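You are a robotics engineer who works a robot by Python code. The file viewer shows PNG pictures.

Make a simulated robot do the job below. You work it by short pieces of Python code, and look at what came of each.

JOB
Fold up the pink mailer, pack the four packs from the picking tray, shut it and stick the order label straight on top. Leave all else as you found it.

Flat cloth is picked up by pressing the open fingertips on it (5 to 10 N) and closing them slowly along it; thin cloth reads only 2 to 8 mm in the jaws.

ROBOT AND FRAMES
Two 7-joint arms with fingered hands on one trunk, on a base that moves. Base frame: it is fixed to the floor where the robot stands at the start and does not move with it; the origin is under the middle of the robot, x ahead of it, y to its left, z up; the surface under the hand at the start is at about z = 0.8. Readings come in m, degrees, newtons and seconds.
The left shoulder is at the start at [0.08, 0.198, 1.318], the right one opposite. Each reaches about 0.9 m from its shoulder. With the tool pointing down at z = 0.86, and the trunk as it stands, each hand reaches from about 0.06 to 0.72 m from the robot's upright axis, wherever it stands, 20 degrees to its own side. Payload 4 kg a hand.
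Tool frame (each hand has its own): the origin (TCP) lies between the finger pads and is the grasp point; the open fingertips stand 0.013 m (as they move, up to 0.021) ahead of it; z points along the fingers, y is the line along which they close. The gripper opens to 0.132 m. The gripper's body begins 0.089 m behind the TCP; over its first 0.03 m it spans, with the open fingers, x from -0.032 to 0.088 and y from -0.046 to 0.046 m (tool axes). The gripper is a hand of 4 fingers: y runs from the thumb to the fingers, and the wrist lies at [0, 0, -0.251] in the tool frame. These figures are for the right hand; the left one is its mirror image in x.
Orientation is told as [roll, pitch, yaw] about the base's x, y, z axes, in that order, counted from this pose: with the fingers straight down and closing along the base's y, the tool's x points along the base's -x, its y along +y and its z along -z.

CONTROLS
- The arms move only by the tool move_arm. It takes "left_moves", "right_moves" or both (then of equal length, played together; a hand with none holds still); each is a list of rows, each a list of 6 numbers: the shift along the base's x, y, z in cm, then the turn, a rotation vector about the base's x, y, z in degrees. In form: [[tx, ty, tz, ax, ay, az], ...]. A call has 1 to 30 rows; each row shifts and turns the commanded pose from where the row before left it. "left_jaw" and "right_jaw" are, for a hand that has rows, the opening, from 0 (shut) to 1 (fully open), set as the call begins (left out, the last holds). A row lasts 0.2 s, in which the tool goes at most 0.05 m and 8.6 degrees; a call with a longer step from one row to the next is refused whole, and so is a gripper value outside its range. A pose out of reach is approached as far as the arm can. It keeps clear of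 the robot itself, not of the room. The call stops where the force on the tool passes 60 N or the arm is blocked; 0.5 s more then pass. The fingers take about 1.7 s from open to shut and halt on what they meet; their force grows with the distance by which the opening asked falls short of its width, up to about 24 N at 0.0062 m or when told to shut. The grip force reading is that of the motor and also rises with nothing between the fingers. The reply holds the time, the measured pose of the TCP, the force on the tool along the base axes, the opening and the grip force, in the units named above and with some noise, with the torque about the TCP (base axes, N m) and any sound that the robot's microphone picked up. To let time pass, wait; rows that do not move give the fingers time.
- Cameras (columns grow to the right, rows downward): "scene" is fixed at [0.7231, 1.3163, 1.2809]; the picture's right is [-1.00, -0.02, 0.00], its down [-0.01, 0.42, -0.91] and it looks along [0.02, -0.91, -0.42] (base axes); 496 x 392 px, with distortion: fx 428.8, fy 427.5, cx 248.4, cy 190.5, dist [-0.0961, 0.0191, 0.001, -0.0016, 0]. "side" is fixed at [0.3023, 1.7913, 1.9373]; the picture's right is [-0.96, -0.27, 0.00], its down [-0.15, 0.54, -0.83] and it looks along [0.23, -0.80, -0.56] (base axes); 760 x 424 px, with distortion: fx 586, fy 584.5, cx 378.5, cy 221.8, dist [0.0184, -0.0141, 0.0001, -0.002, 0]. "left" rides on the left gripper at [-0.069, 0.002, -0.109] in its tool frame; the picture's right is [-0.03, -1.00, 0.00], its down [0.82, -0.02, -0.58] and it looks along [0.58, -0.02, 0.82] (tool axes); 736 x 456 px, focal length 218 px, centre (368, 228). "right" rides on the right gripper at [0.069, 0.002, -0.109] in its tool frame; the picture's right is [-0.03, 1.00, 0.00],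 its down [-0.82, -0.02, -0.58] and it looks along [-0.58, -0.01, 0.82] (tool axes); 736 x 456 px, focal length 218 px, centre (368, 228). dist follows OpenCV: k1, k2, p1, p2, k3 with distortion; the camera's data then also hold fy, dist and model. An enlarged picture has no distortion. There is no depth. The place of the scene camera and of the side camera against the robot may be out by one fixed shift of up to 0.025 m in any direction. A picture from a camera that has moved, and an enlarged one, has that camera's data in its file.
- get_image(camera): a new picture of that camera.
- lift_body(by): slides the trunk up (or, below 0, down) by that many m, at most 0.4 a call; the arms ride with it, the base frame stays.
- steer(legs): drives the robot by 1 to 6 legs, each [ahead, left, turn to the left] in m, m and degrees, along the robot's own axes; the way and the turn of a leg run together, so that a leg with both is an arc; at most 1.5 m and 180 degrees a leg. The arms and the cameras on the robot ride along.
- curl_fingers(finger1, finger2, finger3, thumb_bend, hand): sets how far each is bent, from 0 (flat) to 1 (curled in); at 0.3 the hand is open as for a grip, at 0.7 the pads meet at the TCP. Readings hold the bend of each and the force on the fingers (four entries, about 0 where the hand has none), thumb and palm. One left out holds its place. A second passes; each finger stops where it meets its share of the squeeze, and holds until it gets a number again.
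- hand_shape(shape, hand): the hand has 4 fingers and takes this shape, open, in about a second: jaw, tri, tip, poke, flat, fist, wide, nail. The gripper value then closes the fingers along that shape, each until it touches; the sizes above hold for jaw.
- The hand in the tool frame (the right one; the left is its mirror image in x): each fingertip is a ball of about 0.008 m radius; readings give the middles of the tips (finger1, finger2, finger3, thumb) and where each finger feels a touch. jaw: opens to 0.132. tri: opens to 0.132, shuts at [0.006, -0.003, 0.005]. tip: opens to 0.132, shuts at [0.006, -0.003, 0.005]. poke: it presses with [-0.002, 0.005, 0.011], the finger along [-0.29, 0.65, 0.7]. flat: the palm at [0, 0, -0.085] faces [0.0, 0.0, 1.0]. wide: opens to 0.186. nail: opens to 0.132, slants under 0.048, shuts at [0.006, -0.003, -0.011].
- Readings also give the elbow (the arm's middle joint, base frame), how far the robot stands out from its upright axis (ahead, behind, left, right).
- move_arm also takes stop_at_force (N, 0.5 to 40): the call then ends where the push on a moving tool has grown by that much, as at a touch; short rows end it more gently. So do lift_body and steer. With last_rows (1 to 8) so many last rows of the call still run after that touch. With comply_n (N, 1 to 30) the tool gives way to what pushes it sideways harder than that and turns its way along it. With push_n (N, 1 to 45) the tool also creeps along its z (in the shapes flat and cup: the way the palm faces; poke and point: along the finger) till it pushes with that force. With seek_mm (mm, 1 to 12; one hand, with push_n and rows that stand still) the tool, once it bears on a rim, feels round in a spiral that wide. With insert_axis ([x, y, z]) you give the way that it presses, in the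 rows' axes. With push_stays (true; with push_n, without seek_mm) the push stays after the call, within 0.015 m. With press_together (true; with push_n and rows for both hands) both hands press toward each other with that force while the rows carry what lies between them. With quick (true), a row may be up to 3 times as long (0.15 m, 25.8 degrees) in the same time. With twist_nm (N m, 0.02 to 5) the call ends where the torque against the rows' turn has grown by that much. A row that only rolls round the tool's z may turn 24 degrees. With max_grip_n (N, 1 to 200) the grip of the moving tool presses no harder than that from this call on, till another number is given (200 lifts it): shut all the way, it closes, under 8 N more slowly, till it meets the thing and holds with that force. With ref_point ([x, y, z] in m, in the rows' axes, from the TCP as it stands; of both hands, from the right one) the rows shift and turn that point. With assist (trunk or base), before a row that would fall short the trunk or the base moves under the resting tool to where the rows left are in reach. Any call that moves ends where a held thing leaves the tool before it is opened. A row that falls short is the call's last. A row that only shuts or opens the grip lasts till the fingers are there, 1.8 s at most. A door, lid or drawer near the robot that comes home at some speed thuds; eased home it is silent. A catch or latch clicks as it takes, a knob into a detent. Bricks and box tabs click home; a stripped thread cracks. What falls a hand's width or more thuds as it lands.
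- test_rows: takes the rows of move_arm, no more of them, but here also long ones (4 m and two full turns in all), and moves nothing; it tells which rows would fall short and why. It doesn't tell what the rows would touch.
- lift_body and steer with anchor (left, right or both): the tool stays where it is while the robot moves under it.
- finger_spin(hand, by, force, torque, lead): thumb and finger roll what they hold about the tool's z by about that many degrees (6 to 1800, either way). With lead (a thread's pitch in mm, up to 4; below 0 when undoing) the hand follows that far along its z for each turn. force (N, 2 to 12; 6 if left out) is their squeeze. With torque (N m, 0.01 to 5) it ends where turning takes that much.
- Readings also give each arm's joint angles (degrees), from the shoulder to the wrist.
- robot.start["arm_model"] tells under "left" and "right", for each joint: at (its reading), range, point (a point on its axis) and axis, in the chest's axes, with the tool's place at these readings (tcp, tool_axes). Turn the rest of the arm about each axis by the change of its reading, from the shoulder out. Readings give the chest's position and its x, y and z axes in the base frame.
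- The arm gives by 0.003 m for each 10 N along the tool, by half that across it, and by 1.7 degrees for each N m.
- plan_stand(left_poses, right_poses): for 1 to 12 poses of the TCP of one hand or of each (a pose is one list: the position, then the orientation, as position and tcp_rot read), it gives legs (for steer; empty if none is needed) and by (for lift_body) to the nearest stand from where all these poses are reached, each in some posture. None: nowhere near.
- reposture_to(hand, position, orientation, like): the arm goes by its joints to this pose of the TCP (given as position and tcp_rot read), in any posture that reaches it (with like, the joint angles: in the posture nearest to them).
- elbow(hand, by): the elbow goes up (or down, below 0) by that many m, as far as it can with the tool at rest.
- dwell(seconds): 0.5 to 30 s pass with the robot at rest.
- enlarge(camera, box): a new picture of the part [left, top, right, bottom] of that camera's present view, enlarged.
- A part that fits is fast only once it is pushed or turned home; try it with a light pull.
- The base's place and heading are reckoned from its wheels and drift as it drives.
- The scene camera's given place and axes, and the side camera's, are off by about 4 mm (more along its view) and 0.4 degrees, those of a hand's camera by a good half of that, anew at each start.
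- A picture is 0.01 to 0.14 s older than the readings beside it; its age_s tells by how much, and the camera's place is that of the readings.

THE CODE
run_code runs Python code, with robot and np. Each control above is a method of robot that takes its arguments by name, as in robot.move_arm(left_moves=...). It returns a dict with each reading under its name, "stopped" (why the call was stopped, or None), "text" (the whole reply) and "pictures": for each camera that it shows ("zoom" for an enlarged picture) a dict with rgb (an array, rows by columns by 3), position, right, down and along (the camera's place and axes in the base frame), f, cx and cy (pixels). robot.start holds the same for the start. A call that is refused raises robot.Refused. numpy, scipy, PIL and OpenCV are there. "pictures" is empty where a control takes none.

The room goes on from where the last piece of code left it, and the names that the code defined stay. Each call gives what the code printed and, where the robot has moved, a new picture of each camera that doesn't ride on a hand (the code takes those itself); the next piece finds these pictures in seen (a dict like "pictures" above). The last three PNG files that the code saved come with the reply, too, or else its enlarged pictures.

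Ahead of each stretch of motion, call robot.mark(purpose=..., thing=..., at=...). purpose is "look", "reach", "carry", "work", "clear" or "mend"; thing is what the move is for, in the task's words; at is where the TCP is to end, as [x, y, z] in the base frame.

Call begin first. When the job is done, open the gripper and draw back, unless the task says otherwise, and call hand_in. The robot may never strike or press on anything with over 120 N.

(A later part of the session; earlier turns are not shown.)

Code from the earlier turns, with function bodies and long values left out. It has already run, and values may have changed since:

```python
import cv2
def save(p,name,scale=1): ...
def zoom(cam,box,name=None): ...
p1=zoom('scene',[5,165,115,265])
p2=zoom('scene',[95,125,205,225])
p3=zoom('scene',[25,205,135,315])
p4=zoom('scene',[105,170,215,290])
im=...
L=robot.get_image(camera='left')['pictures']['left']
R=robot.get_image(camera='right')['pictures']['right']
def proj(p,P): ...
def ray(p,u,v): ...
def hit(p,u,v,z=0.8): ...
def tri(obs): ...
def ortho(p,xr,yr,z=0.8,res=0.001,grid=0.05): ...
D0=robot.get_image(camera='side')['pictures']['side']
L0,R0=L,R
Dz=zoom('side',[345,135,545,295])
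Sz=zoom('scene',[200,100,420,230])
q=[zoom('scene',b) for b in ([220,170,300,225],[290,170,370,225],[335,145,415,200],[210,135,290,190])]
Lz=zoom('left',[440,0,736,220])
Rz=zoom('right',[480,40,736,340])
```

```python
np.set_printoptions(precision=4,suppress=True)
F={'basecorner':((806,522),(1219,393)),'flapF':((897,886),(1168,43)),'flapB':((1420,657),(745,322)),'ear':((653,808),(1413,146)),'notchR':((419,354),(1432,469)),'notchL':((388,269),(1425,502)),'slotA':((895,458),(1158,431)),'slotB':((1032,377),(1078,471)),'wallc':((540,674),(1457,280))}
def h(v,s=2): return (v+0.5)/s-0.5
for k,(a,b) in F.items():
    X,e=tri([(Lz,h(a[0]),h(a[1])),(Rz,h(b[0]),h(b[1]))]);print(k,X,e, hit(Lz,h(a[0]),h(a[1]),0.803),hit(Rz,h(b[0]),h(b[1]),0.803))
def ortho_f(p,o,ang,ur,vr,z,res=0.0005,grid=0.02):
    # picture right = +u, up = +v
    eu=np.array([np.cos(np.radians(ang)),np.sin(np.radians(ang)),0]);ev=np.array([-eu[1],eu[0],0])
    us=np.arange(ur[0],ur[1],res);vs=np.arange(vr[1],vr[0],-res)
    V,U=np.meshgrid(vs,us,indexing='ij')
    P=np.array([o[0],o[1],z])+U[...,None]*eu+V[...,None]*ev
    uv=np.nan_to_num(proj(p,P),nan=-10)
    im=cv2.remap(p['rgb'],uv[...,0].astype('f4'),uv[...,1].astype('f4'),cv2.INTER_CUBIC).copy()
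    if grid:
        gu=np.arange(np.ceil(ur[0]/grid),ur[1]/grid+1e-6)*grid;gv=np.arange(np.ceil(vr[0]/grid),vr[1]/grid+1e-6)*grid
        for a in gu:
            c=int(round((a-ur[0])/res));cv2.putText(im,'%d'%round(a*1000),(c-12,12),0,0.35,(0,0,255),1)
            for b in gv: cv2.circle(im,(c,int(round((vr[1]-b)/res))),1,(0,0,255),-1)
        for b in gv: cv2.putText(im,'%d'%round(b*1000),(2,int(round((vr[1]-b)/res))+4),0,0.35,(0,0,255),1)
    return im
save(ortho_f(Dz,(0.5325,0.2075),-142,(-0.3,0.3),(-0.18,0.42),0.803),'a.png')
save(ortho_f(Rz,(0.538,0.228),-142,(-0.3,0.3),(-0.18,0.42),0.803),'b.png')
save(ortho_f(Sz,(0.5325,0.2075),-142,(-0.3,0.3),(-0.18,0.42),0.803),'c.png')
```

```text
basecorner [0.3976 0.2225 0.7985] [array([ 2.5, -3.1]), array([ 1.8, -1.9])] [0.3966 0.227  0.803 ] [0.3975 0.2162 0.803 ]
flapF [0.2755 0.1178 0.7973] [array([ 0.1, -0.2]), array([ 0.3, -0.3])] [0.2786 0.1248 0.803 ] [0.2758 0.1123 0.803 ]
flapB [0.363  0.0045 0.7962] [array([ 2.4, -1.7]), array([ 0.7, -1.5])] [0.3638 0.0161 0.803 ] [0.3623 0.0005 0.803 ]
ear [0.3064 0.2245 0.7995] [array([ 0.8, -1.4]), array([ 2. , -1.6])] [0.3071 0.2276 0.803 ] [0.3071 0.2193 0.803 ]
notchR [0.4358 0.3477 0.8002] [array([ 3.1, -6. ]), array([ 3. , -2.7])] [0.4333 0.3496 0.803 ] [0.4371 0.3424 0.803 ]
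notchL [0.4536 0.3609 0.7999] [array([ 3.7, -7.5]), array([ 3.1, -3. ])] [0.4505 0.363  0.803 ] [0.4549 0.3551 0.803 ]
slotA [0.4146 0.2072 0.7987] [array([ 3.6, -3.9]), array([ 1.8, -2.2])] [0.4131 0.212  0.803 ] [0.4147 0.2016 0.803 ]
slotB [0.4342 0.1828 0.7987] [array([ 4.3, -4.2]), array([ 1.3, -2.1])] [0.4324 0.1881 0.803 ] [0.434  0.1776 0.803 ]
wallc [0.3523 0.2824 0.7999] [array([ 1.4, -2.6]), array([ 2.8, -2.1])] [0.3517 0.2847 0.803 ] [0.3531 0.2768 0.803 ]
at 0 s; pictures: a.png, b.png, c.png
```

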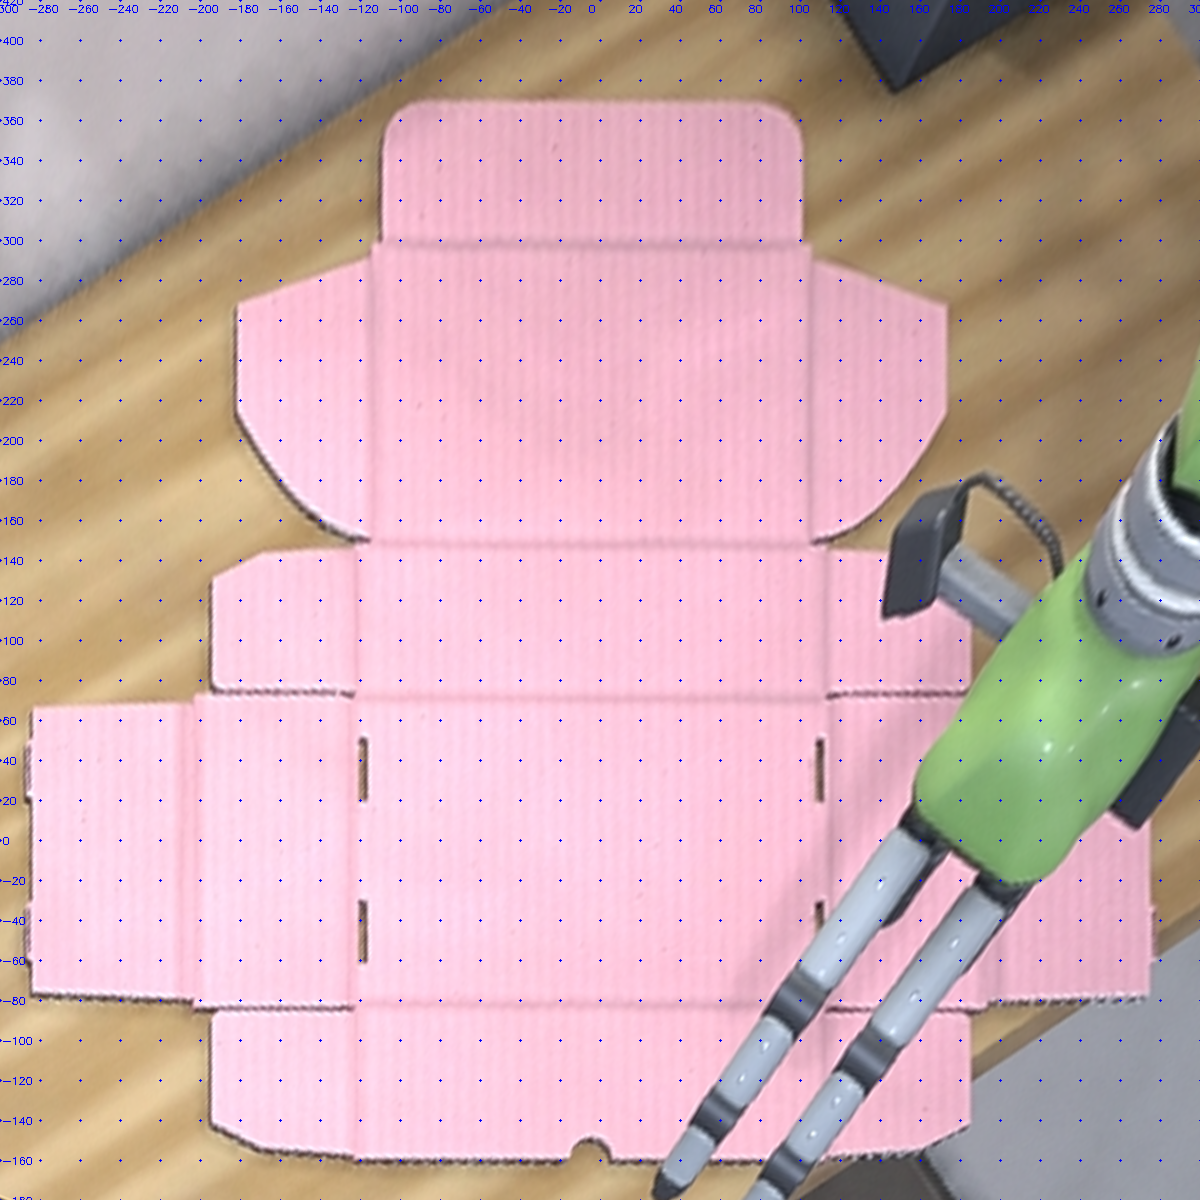

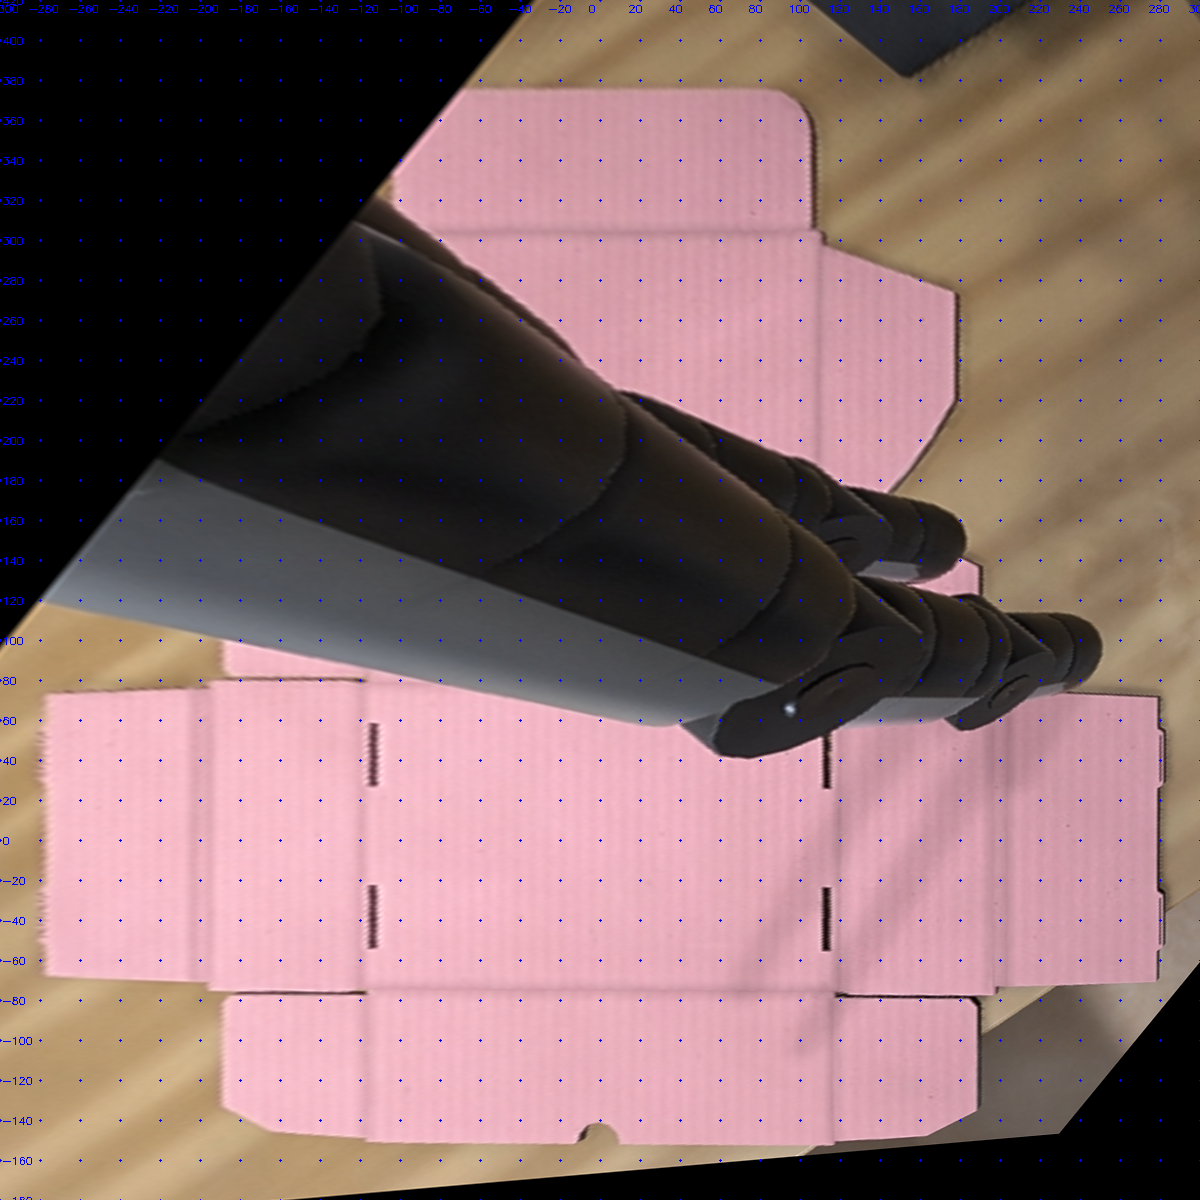

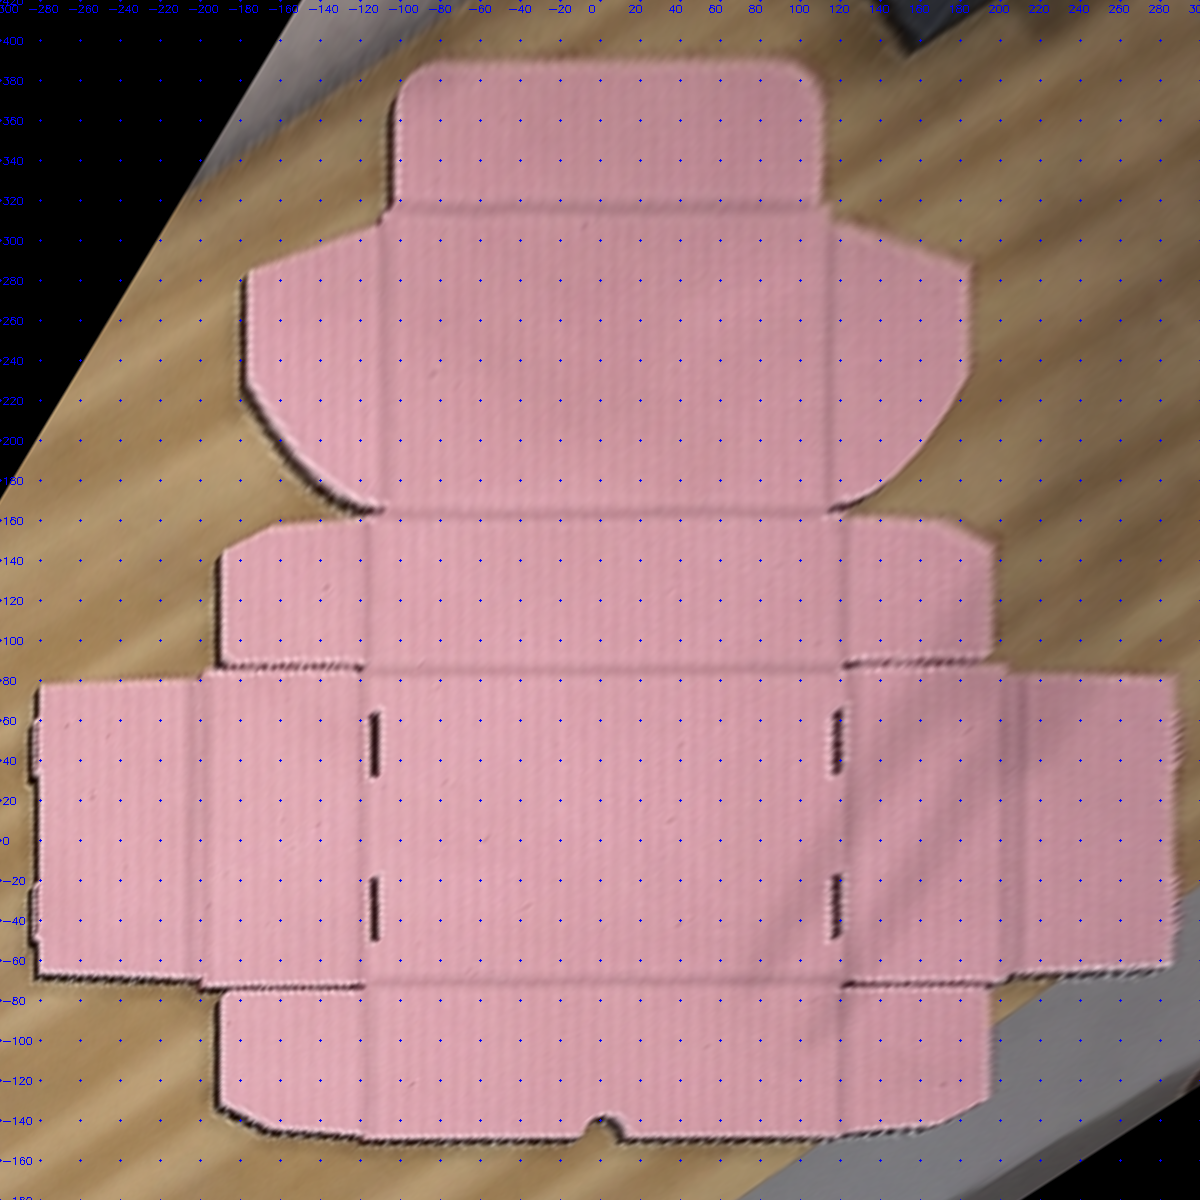

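```python
a=zoom('scene',[385,60,485,180]);b=zoom('scene',[400,120,470,180]);c=zoom('scene',[335,30,415,105]);d=zoom('scene',[230,90,310,145])
save(np.vstack([np.hstack([a['rgb'],b['rgb']]),np.hstack([c['rgb'],d['rgb']])]),'a.png',1.5)
a=zoom('side',[455,185,525,275]);b=zoom('side',[490,60,570,165]);c=zoom('side',[245,300,400,420]);d=zoom('side',[400,140,465,185])
save(np.vstack([np.hstack([a['rgb'],b['rgb']]),np.hstack([c['rgb'],d['rgb']])]),'b.png',1)
a=zoom('right',[280,270,390,370]);b=zoom('left',[460,160,560,250]);c=zoom('left',[160,155,280,250]);d=zoom('right',[180,165,280,260])
save(np.vstack([np.hstack([a['rgb'],b['rgb']]),np.hstack([c['rgb'],d['rgb']])]),'c.png',1)
```

```text
at 0 s; pictures: a.png, b.png, c.png
```

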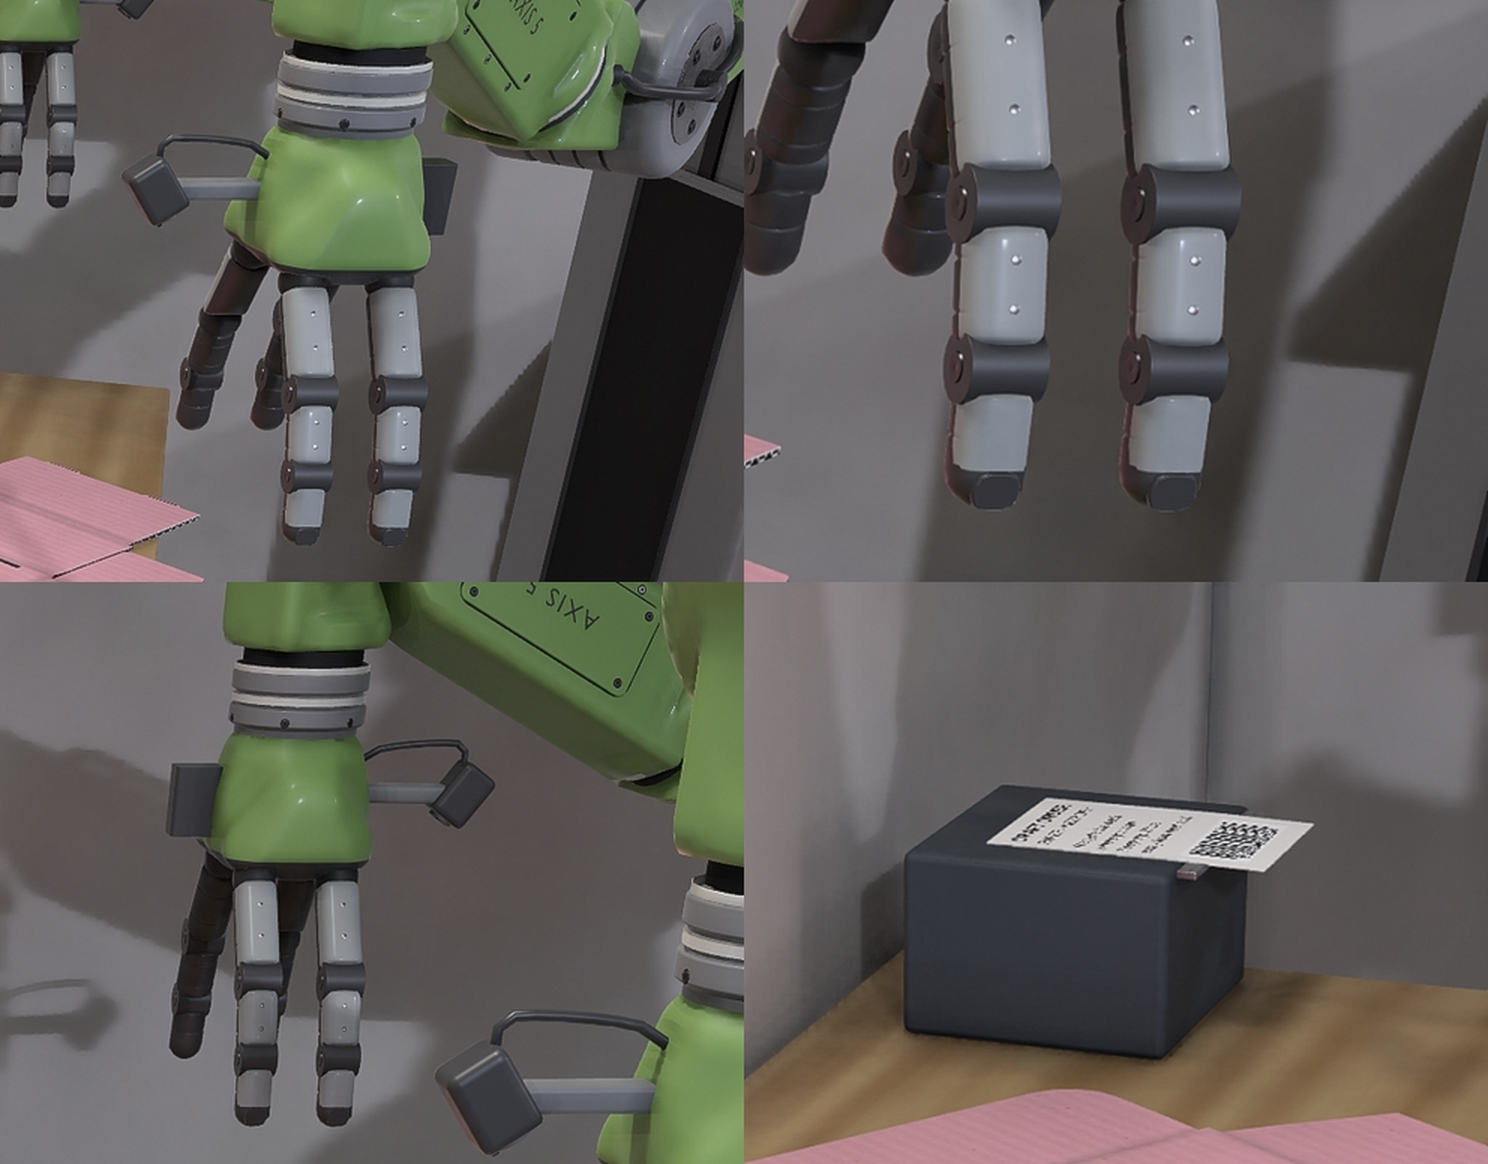

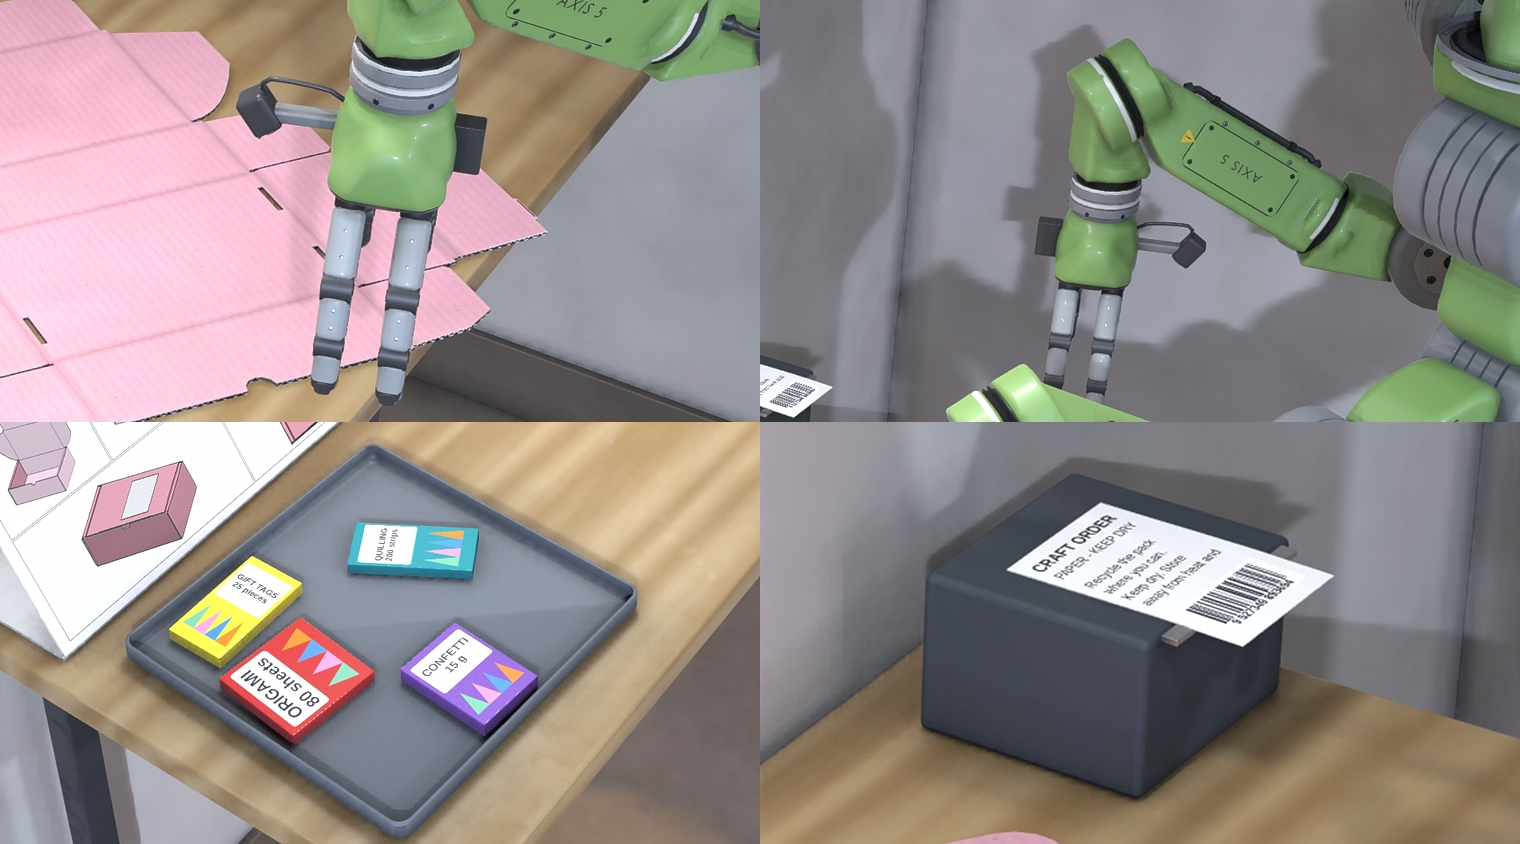

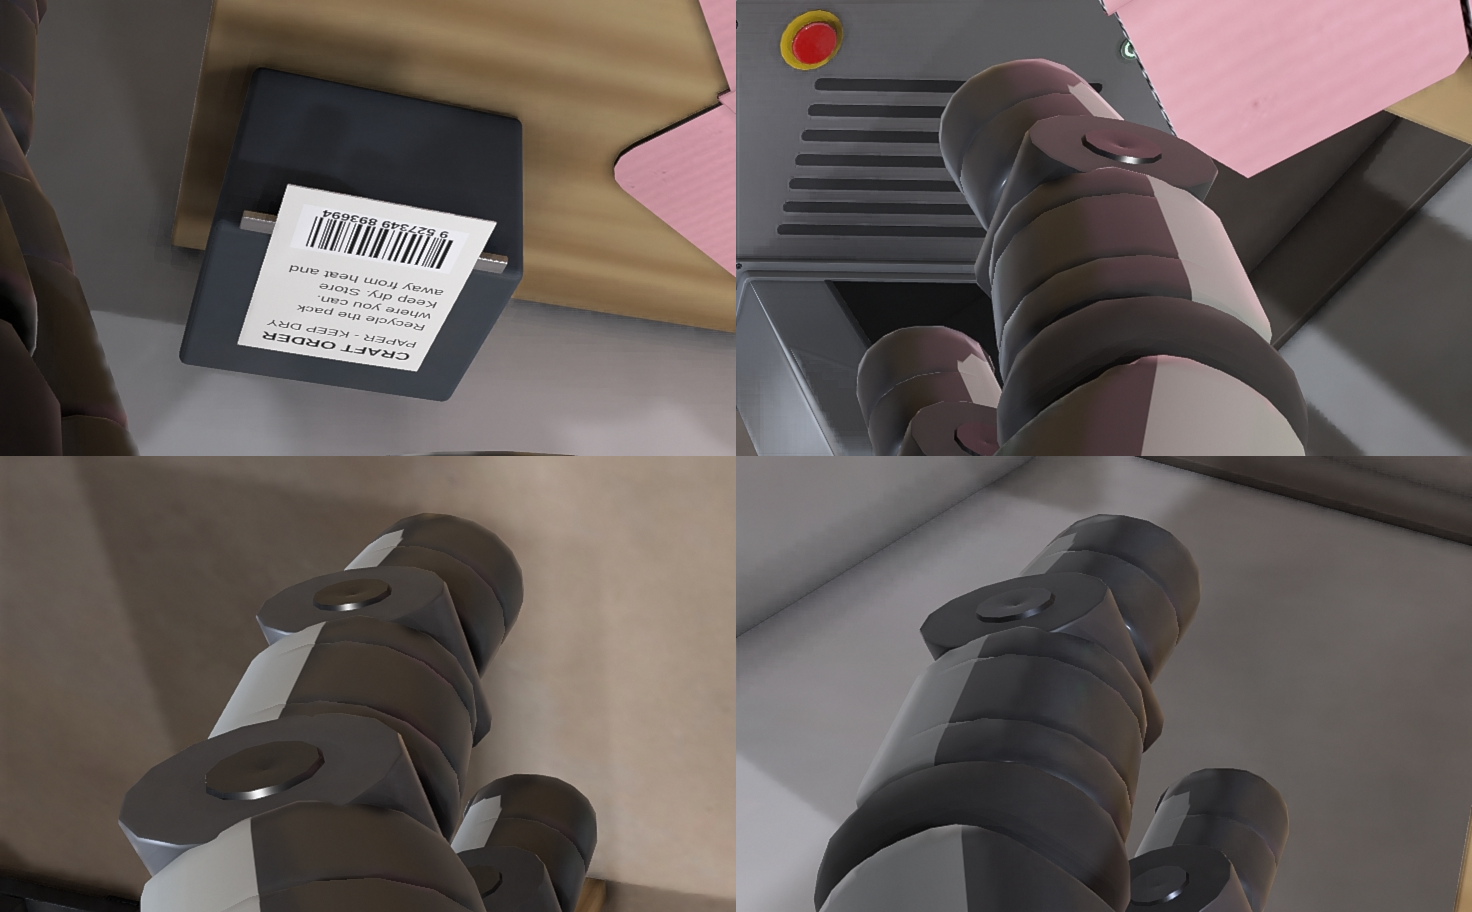

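```python
from scipy.spatial.transform import Rotation as Rot
from scipy.optimize import least_squares
AM=robot.start['arm_model']
def rv(v): return Rot.from_rotvec(np.radians(v)).as_matrix()
def Rz_(a): return rv([0,0,a])
R00=np.diag([-1.,1,-1])
def rpy2R(r): return Rot.from_euler('xyz',r,degrees=True).as_matrix()@R00
def R2rpy(R): return Rot.from_matrix(R@R00.T).as_euler('xyz',degrees=True)
def _rod(a,t):
    K=np.array([[0,-a[2],a[1]],[a[2],0,-a[0]],[-a[1],a[0],0]]);return np.eye(3)+np.sin(t)*K+(1-np.cos(t))*K@K
_AM={s:dict(at=np.array(m['at']),ax=[np.array(a)/np.linalg.norm(a) for a in m['axis']],pt=np.array(m['point']),tcp=np.array(m['tcp']),R=Rot.from_matrix(np.array(m['tool_axes']).T).as_matrix(),rng=np.array(m['range'])) for s,m in AM.items()}
def fk(side,q,chest):
    m=_AM[side];Rm=np.eye(3);t=np.zeros(3);pts=[];axs=[]
    for i in range(7):
        pts.append(Rm@m['pt'][i]+t);axs.append(Rm@m['ax'][i])
        Ri=_rod(m['ax'][i],np.radians(q[i]-m['at'][i]))
        t=t+Rm@(m['pt'][i]-Ri@m['pt'][i]);Rm=Rm@Ri
    cp,cR=chest
    return cp+cR@(Rm@m['tcp']+t), cR@Rm@m['R'], np.array(pts)@cR.T+cp, np.array(axs)@cR.T
def ik(side,p,R,chest,q0,it=60,margin=1.0):
    q=np.array(q0,float);rng=_AM[side]['rng']
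    for k in range(it):
        P,Rc,pts,axs=fk(side,q,chest)
        e=np.r_[p-P,0.3*Rot.from_matrix(R@Rc.T).as_rotvec()]
        if np.linalg.norm(e)<2e-4: break
        J=np.vstack([np.cross(axs,P-pts).T,0.3*axs.T])
        for rep in range(3):
            dq=np.degrees(J.T@np.linalg.solve(J@J.T+1e-4*np.eye(6),e))
            bad=((q+dq>rng[:,1]-margin)&(q>=rng[:,1]-margin-1e-6))|((q+dq<rng[:,0]+margin)&(q<=rng[:,0]+margin+1e-6))
            if not bad.any(): break
            J[:,bad]=0
        dq*=min(1,20/max(1e-9,abs(dq).max()))
        q=np.clip(q+dq,rng[:,0]+margin,rng[:,1]-margin)
    return q,np.linalg.norm(e)
st=robot.start
ch0=(np.array(st['chest position']),np.array(st['chest axes']).T)
for s in ('left','right'):
    print(fk(s,st[s+'_joint angles'],ch0)[0],st[s+'_position'])
# table edge from the hand cameras
zt=0.797
for nm,p,pts in (('L',L0,[(h(222),h(2)),(h(1010),h(316)),(h(1460),h(491))]),('R',R0,[(h(860),h(1)),(h(1190),h(153)),(h(1470),h(278)),(h(697),h(2)),(h(586),h(648)),(h(740),h(672)),(h(1220),h(743))])):
    for u,v in pts: print(nm,hit(p,u,v,zt))
for nm,uv,z in (('shelf corner',(686,212),0.8),('shelf',(693,173),0.8),('shelf',(759,232),0.8),('leg foot',(475,352),0),('base corner',(520,395),0.1),('wall foot',(500,268),0),('wall foot',(759,385),0),('shelf leg',(648,322),0)):
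    print(nm,hit(D0,*uv,z))
for nm,uv in (('rack',(160,465)),('rack',(345,500)),('rack2',(247,630)),('box',(112,458)),('box',(0,515)),('leg',(825,618)),('leg',(880,630))):
    print(nm,hit(L0,h(uv[0]),h(uv[1]),0.0))
```

```text
[0.3694 0.4684 0.973 ] [0.3702, 0.4698, 0.9718]
[ 0.3533 -0.1609  0.9731] [0.3542, -0.1602, 0.9722]
L [0.4888 0.709  0.797 ]
L [0.3557 0.2914 0.797 ]
L [ 0.2191 -0.1468  0.797 ]
R [ 0.2315 -0.0992  0.797 ]
R [0.2936 0.0866 0.797 ]
R [0.3628 0.2983 0.797 ]
R [ 0.23   -0.1746  0.797 ]
R [ 0.7565 -0.3446  0.797 ]
R [ 0.8138 -0.1662  0.797 ]
R [1.0336 0.5521 0.797 ]
shelf corner [-0.2713 -0.2041  0.8   ]
shelf [-0.3394 -0.5215  0.8   ]
shelf [-0.491  -0.1365  0.8   ]
leg foot [ 0.3955 -0.1035  0.    ]
base corner [0.1894 0.1723 0.1   ]
wall foot [ 0.3536 -0.7425  0.    ]
wall foot [-0.7747 -0.2451  0.    ]
shelf leg [-0.3633 -0.5203  0.    ]
rack [-0.4011  2.227  -0.    ]
rack [-0.5307  1.7274  0.    ]
rack2 [-1.2755  2.4997  0.    ]
box [-0.3778  2.3535  0.    ]
box [-0.6272  2.9177  0.    ]
leg [-1.1303  0.0659  0.    ]
leg [-1.2086 -0.1791  0.    ]
at 0 s; pictures: none, as the robot has not moved
```

```python
def nrm(v): v=np.array(v,float);return v/np.linalg.norm(v)
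def RL(yaw): return Rz_(yaw)@R00
def best_ik(side,p,R,chest,n=25,seed=0):
    rng=_AM[side]['rng'];rs=np.random.RandomState(seed);out=[]
    for k in range(n):
        q0=rng[:,0]+rs.rand(7)*(rng[:,1]-rng[:,0]) if k else _AM[side]['at']
        q,e=ik(side,np.array(p,float),R,chest,q0,it=40)
        if e<1e-3: out.append((min((q-rng[:,0]).min(),(rng[:,1]-q).min()),q))
    out.sort(key=lambda a:-a[0]);return out
for d in (0.42,0.47,0.52):
  for zc in (1.318,1.22,1.12):
    ch=(np.array([0,0,zc]),np.eye(3))
    P={'Lhold0':('left',[d+0.205,0,0.796],RL(146)),
       'Lhold2':('left',[d+0.107,0,0.805],rv([-30,0,0])@RL(90)),
       'Lhold3':('left',[d+0.03,0.05,0.81],RL(180)),
       'Rback0':('right',[d-0.02,-0.14,0.765],Rz_(30)@rv([0,-95,0])@R00),
       'Rback1':('right',[d-0.02,-0.07,0.86],Rz_(30)@rv([0,-60,0])@R00),
       'Rfront0':('right',[d-0.12,-0.06,0.765],Rz_(20)@rv([0,-85,0])@R00),
       'Rear':('right',[d+0.12,-0.18,0.84],Rz_(90)@rv([0,-45,0])@R00),
       'Rside0':('right',[d-0.04,-0.27,0.765],Rz_(60)@rv([0,-65,0])@R00),
       'Rside1':('right',[d+0.02,-0.08,0.83],Rz_(90)@R00)}
    s=''
    for k,(sd,p,R) in P.items():
        o=best_ik(sd,p,R,ch,n=12);s+=' %s:%s'%(k,('%d'%o[0][0]) if o else '--')
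    print(d,zc,s)
```

```text
0.42 1.318  Lhold0:17 Lhold2:21 Lhold3:37 Rback0:35 Rback1:23 Rfront0:11 Rear:29 Rside0:17 Rside1:28
0.42 1.22  Lhold0:39 Lhold2:32 Lhold3:20 Rback0:32 Rback1:15 Rfront0:12 Rear:13 Rside0:12 Rside1:16
0.42 1.12  Lhold0:26 Lhold2:23 Lhold3:1 Rback0:23 Rback1:8 Rfront0:5 Rear:3 Rside0:5 Rside1:--
0.47 1.318  Lhold0:-- Lhold2:20 Lhold3:42 Rback0:22 Rback1:30 Rfront0:25 Rear:19 Rside0:13 Rside1:29
0.47 1.22  Lhold0:-- Lhold2:37 Lhold3:23 Rback0:33 Rback1:24 Rfront0:22 Rear:21 Rside0:25 Rside1:17
0.47 1.12  Lhold0:23 Lhold2:25 Lhold3:5 Rback0:31 Rback1:19 Rfront0:11 Rear:8 Rside0:14 Rside1:1
0.52 1.318  Lhold0:-- Lhold2:17 Lhold3:41 Rback0:26 Rback1:38 Rfront0:18 Rear:-- Rside0:11 Rside1:35
0.52 1.22  Lhold0:-- Lhold2:40 Lhold3:30 Rback0:32 Rback1:31 Rfront0:21 Rear:31 Rside0:25 Rside1:22
0.52 1.12  Lhold0:-- Lhold2:31 Lhold3:12 Rback0:37 Rback1:27 Rfront0:20 Rear:17 Rside0:23 Rside1:9
at 0 s; pictures: none, as the robot has not moved
```

```python
from scipy.interpolate import PchipInterpolator, CubicSpline
from scipy.spatial.transform import Slerp
cur=robot.start; cmd={}
def meas(s,r=None):
    r=r or cur; return np.array(r[s+'_position'],float),rpy2R(r[s+'_tcp_rot'])
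def chest(r=None):
    r=r or cur; return np.array(r['chest position'],float),np.array(r['chest axes'],float).T
def sync(*ss):
    for s in ss or ('left','right'): cmd[s]=meas(s)
sync()
def brief(r,sides=('left','right')):
    out='t=%.1f stopped=%s'%(r['time_s'],r['stopped'])
    for s in sides:
        out+='\n %s p=%s rot=%s F=%s M=%s gap=%.3f fingerF=%s q=%s'%(s,r[s+'_position'],r[s+'_tcp_rot'],r[s+'_wrist_force'],r[s+'_moment'],r[s+'_finger_gap'],r[s+'_finger forces'],[int(round(x)) for x in r[s+'_joint angles']])
    known=set(robot.start.keys())
    for k in r:
        if k not in known: out+='\n  %s: %s'%(k,r[k])
    ex=[l for l in r['text'].split('\n') if l.split(':')[0] not in r and l.strip()]
    if ex: out+='\n  TEXT: '+' | '.join(ex)
    print(out)
def rang(Ra,Rb): return np.degrees(np.linalg.norm(Rot.from_matrix(Rb@Ra.T).as_rotvec()))
def sample(ways,v=0.04,w=8.0,n=None,smooth=True):
    # ways: list of (p,R[,v]); first is the start. gives poses after each row
    P=np.array([x[0] for x in ways],float);Rs=Rot.from_matrix([x[1] for x in ways])
    dt=np.array([max(np.linalg.norm(P[i+1]-P[i])/(ways[i+1][2] if len(ways[i+1])>2 else v),rang(ways[i][1],ways[i+1][1])/w,1e-3) for i in range(len(P)-1)])
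    T=np.r_[0,np.cumsum(dt)];N=n or max(1,int(np.ceil(T[-1])))
    while True:
        ts=np.minimum(np.linspace(0,T[-1],N+1),T[-1])
        pp=PchipInterpolator(T,P)(ts) if smooth and len(P)>2 else np.array([np.interp(ts,T,P[:,k]) for k in range(3)]).T
        if n or np.linalg.norm(np.diff(pp,axis=0),axis=1).max()<0.0495: break
        N+=1
    rr=Slerp(T,Rs)(ts).as_matrix()
    return [(pp[i],rr[i]) for i in range(1,N+1)]
def torows(start,poses):
    rows=[];p0,R0=start
    for p,R in poses:
        rows.append([round(float(x),3) for x in np.r_[(p-p0)*100,Rot.from_matrix(R@R0.T).as_rotvec(degrees=True)]]);p0,R0=p,R
    return rows
def play(left=None,right=None,lj=None,rj=None,show=True,**kw):
    global cur
    n=max(len(left or []),len(right or []));ps={}
    for s,x in (('left',left),('right',right)):
        if x: ps[s]=list(x)+[x[-1]]*(n-len(x))
    k=int(np.ceil(n/30));edges=[int(round(i*n/k)) for i in range(k+1)]
    for i in range(k):
        a={s+'_moves':torows(cmd[s],x[edges[i]:edges[i+1]]) for s,x in ps.items()}
        if i==0:
            if lj is not None: a['left_jaw']=lj
            if rj is not None: a['right_jaw']=rj
        cur=robot.move_arm(**a,**kw)
        for s,x in ps.items(): cmd[s]=x[edges[i+1]-1]
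        if cur['stopped'] or 'push_n' in kw or 'comply_n' in kw:
            sync(*ps.keys())
        if cur['stopped']: break
    if show:
        brief(cur,list(ps.keys()))
        for s in ps: print('  err',s,np.round((meas(s)[0]-cmd[s][0])*1000,1),'mm %.1f deg'%rang(meas(s)[1],cmd[s][1]))
    return cur
def test(left=None,right=None):
    a={}
    n=max(len(left or []),len(right or []))
    for s,x in (('left',left),('right',right)):
        if x:
            x=list(x)+[x[-1]]*(n-len(x))
            if n>30: x=[x[int(round(i))] for i in np.linspace(0,n-1,31)[1:]]
            a[s+'_moves']=torows(cmd[s],x)
    r=robot.test_rows(**a);print(r['text'][:900]);return r
def grab(cam): return robot.get_image(camera=cam)['pictures'][cam]
TA=-17.9
robot.mark(purpose='reach',thing='pink mailer',at=[0.434,0.757,0.972])
cur=robot.steer(legs=[[-0.128,0.411,-17.7]]);sync()
print(cur['text'])
```

```text
time_s: 3.0
left_position: [0.4334, 0.7611, 0.9726]
left_tcp_rot: [0.1, 0.1, -17.8]
left_wrist_force: [0.5, -0.1, 0.3]
left_moment: [-0.01, 0.02, 0.01]
left_finger_gap: 0.132
left_finger_force: 0.1
left_shape: jaw
left_bend: [0.3, 0.3, 0.3, 0.3]
left_finger forces: [0.1, 0.1, 0.1, 0.2, 0.1, 0.0]
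left_fingertips: [[-0.0172, 0.0739, 0.0055], [0.0181, 0.0747, 0.0049], [0.0183, -0.0739, 0.005], [-0.0184, -0.0739, 0.0049]]
left_joint angles: [43.1, -19.1, 81.1, 56.1, 105.7, 163.9, 152.6]
left_elbow: [0.1722, 0.6422, 1.1127]
right_position: [0.2268, 0.1663, 0.9727]
right_tcp_rot: [0.0, 0.1, -17.9]
right_wrist_force: [-0.3, 0.7, -0.4]
right_moment: [0.0, 0.0, 0.0]
right_finger_gap: 0.1319
right_finger_force: 0.1
right_shape: jaw
right_bend: [0.3, 0.3, 0.3, 0.3]
right_finger forces: [0.0, 0.0, 0.0, 0.0, 0.1, 0.1]
right_fingertips: [[0.0178, 0.0735, 0.0046], [-0.0182, 0.0737, 0.0043], [-0.0177, -0.0741, 0.005], [0.0174, -0.0743, 0.0047]]
right_joint angles: [-7.7, -56.5, 93.2, 81.3, 105.8, 163.9, 23.5]
right_elbow: [-0.0576, 0.2159, 1.1114]
trunk travel left (down, up): [-0.728, 0.112]
robot x, y, heading: [-0.0594, 0.4269, -17.7]
stands out: [0.465, 0.275, 0.551, 0.276]
chest position: [-0.0604, 0.4283, 1.3179]
chest axes: [[0.9524, -0.3049, -0.0014], [0.3049, 0.9524, 0.0009], [0.0011, -0.0013, 1.0]]
at 3 s; pictures: scene, side
```

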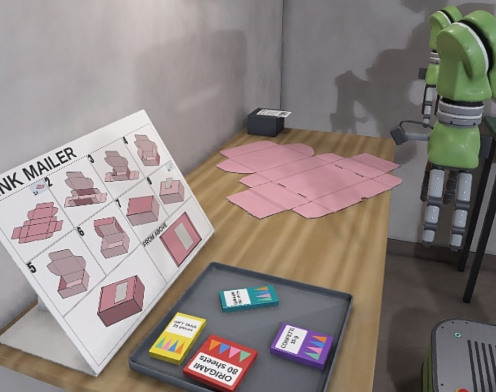

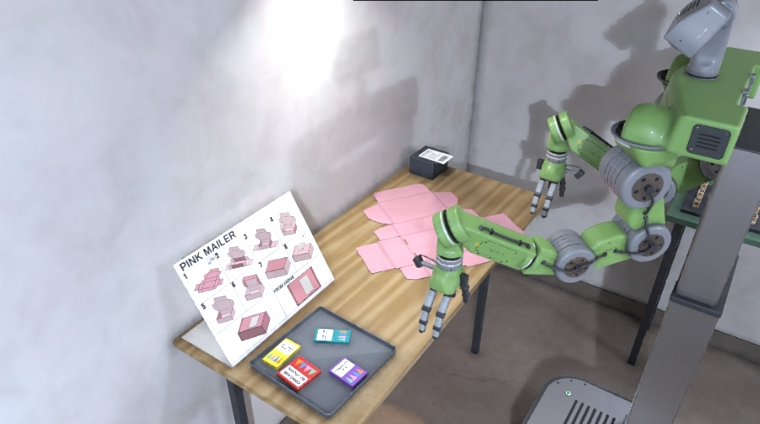

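```python
R1=grab('right');L1=grab('left')
save(R1,'a.png',2)
im1=ortho_f(R1,(0.538,0.230),-142,(-0.3,0.3),(-0.18,0.42),0.800)
save(im1,'b.png')
for s,p in (('right',R1),('left',L1)):
    P,R=meas(s);print(s,R.T@(p['position']-P),R.T@p['right'],R.T@p['down'],R.T@p['along'])
```

```text
right [ 0.0696  0.0028 -0.1085] [-0.0236  0.9997  0.0006] [-0.8165 -0.0189 -0.5771] [-0.5769 -0.0142  0.8166]
left [-0.0697  0.0024 -0.1077] [-0.0256 -0.9997 -0.0007] [ 0.8156 -0.0205 -0.5783] [ 0.5782 -0.0154  0.8158]
at 3 s; pictures: a.png, b.png
```

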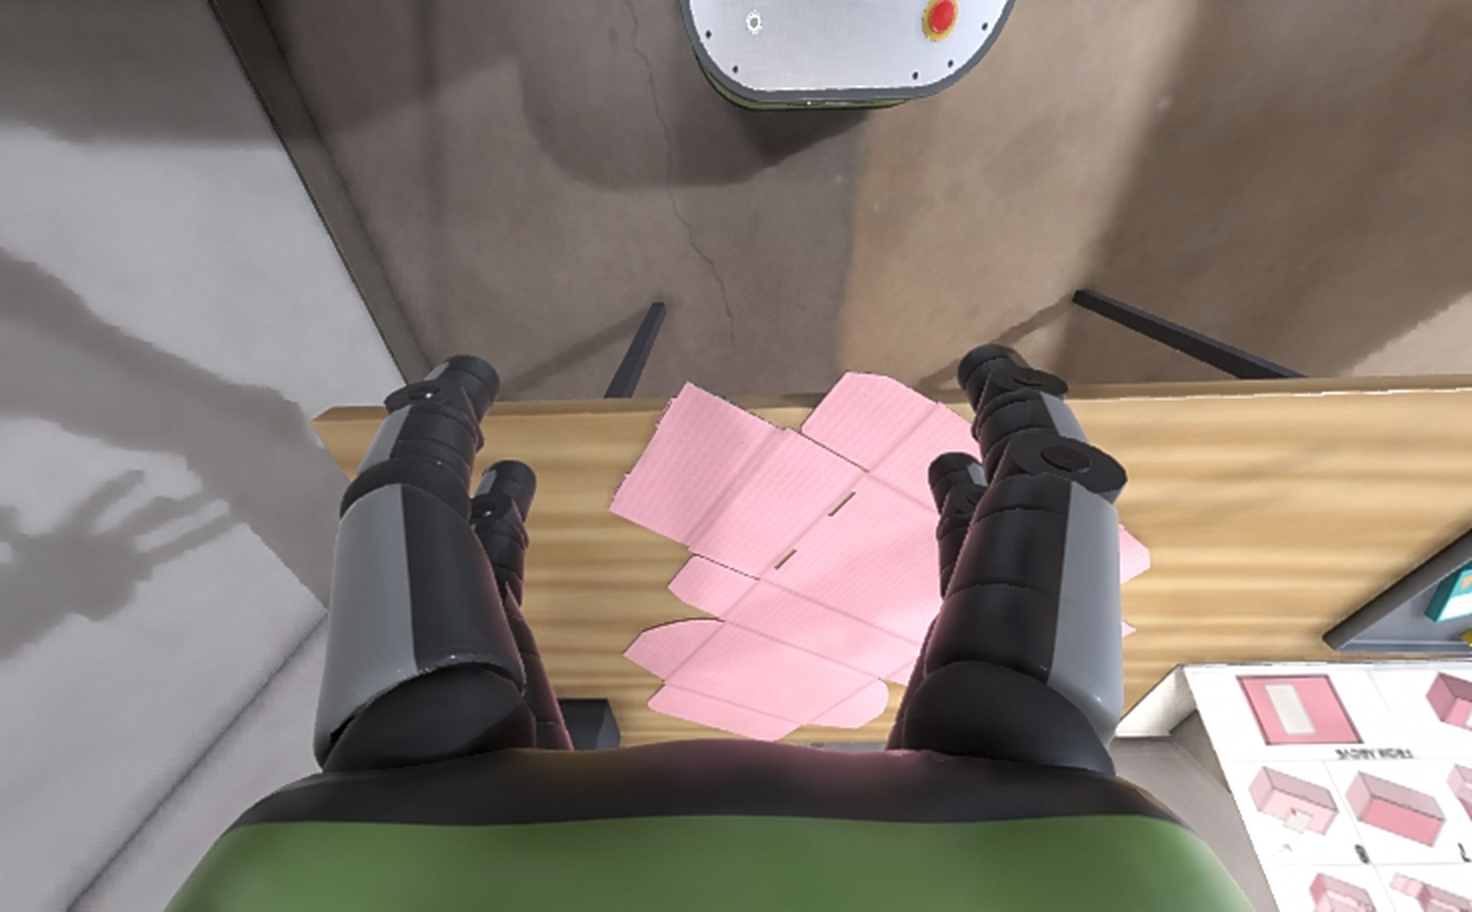

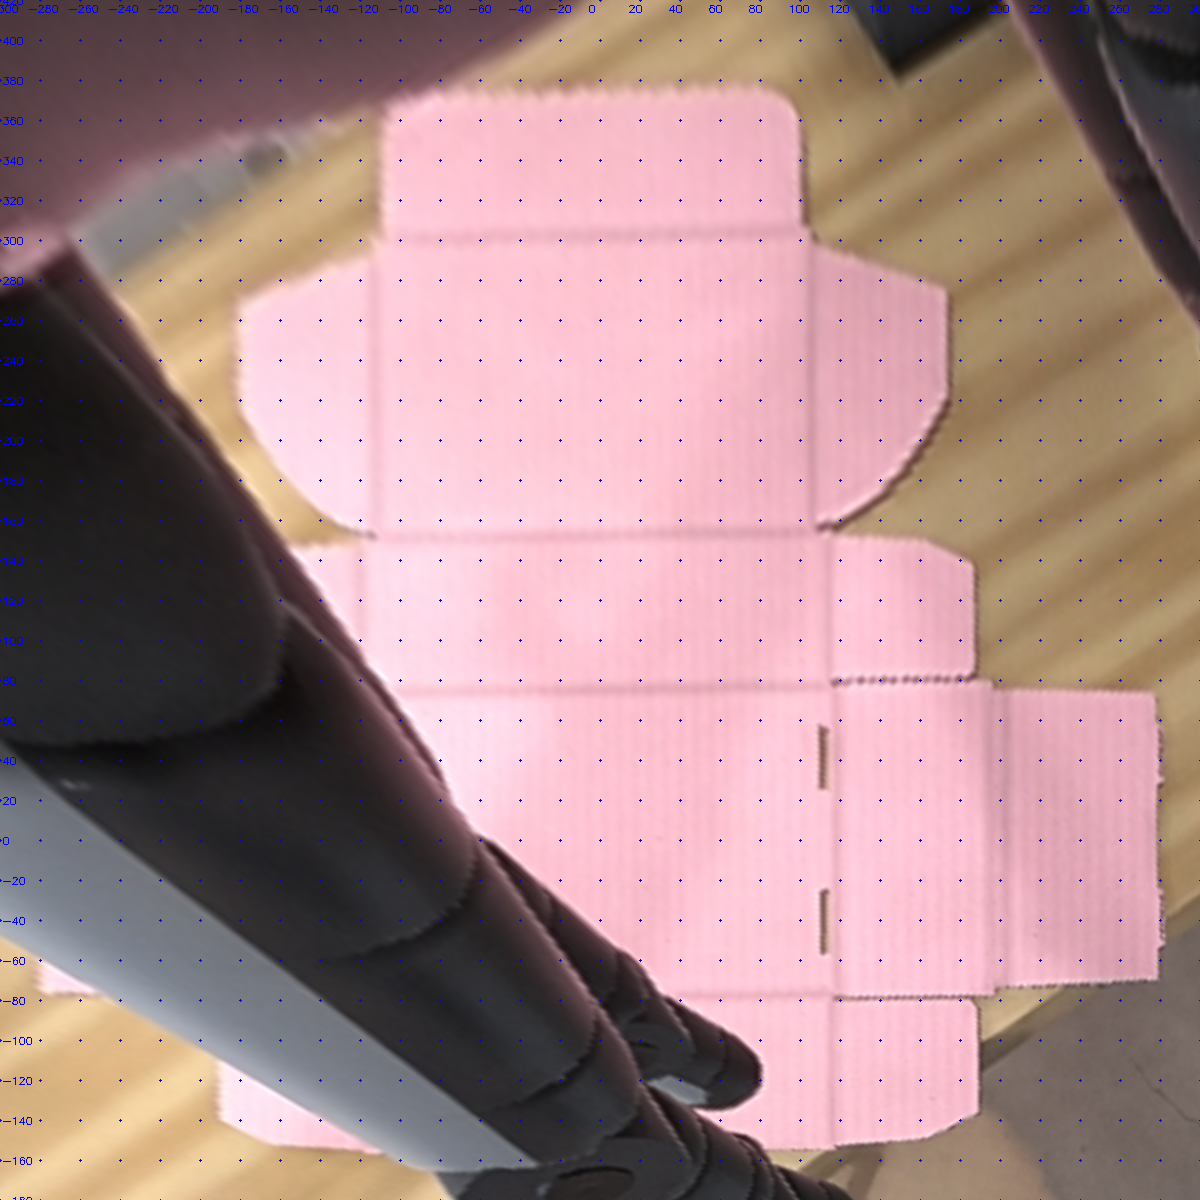

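```python
E=np.array([hit(R1,h(u),h(v),0.797) for u,v in [(315,421),(500,418),(800,406),(1080,400),(1470,389)]]);print(E)
k=np.polyfit(E[1:,1],E[1:,0],1);print(k,np.degrees(np.arctan(k[0])))
TA=-np.degrees(np.arctan(k[0]))
ea=np.array([np.cos(np.radians(TA)),np.sin(np.radians(TA)),0]);eb=np.array([-ea[1],ea[0],0]);ez=np.array([0,0,1.])
c0=np.array([0.5389,0.2313,0]);dist=(c0-np.array([k[1],0,0]))@ea
TO=c0-dist*ea;ZT=0.797
print('TO',TO,'dist',dist,'robot',(np.r_[cur['robot x, y, heading'][:2],0]-TO)@ea,(np.r_[cur['robot x, y, heading'][:2],0]-TO)@eb)
def T(a,b,z): return TO+ea*a/1000+eb*b/1000+ez*(ZT+z/1000)   # table frame, mm
def Ti(P): d=np.array(P)-TO; return np.array([d@ea,d@eb,P[2]-ZT])*1000
BX=dict(c=c0.copy(),ang=-141.4)
def BR(bx=None): return Rz_((bx or BX)['ang'])
def B(u,v,z,bx=None): bx=bx or BX; return np.r_[bx['c'][:2],ZT]+BR(bx)@np.array([u,v,z])/1000
def Bi(P,bx=None): bx=bx or BX; return BR(bx).T@(np.array(P)-np.r_[bx['c'][:2],ZT])*1000
p0,Ra=cmd['left'];pg=B(-12,10,25)
ways=[(p0,Ra)]
for f,zf in ((0.33,0.05),(0.66,0.3),(1,1)):
    p=p0+(pg-p0)*f;p[2]=p0[2]+(pg[2]-p0[2])*zf
    ways.append((p,RL(-17.8+(-231.4+17.8)*f)))
pathL=sample(ways,w=8.2);print(len(pathL))
r=test(left=pathL);print(r.keys())
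```

```text
[[ 0.2146 -0.166   0.797 ]
 [ 0.2585 -0.0323  0.797 ]
 [ 0.3229  0.1834  0.797 ]
 [ 0.3856  0.3781  0.797 ]
 [ 0.4682  0.642   0.797 ]]
[0.3121 0.2674] 17.332117759643786
TO [0.3573 0.288  0.    ] dist 0.19026047878333227 robot -0.43914428481465806 0.008479007026650632
27
every row is in reach
left fingertips at the last pose, as now bent (base frame): [[0.485, 0.201, 0.817], [0.508, 0.173, 0.817], [0.623, 0.266, 0.817], [0.601, 0.294, 0.817]]
dict_keys(['stopped', 'text', 'every row is in reach', 'left fingertips at the last pose, as now bent (base frame)', 'pictures'])
at 3 s; pictures: scene, side
```

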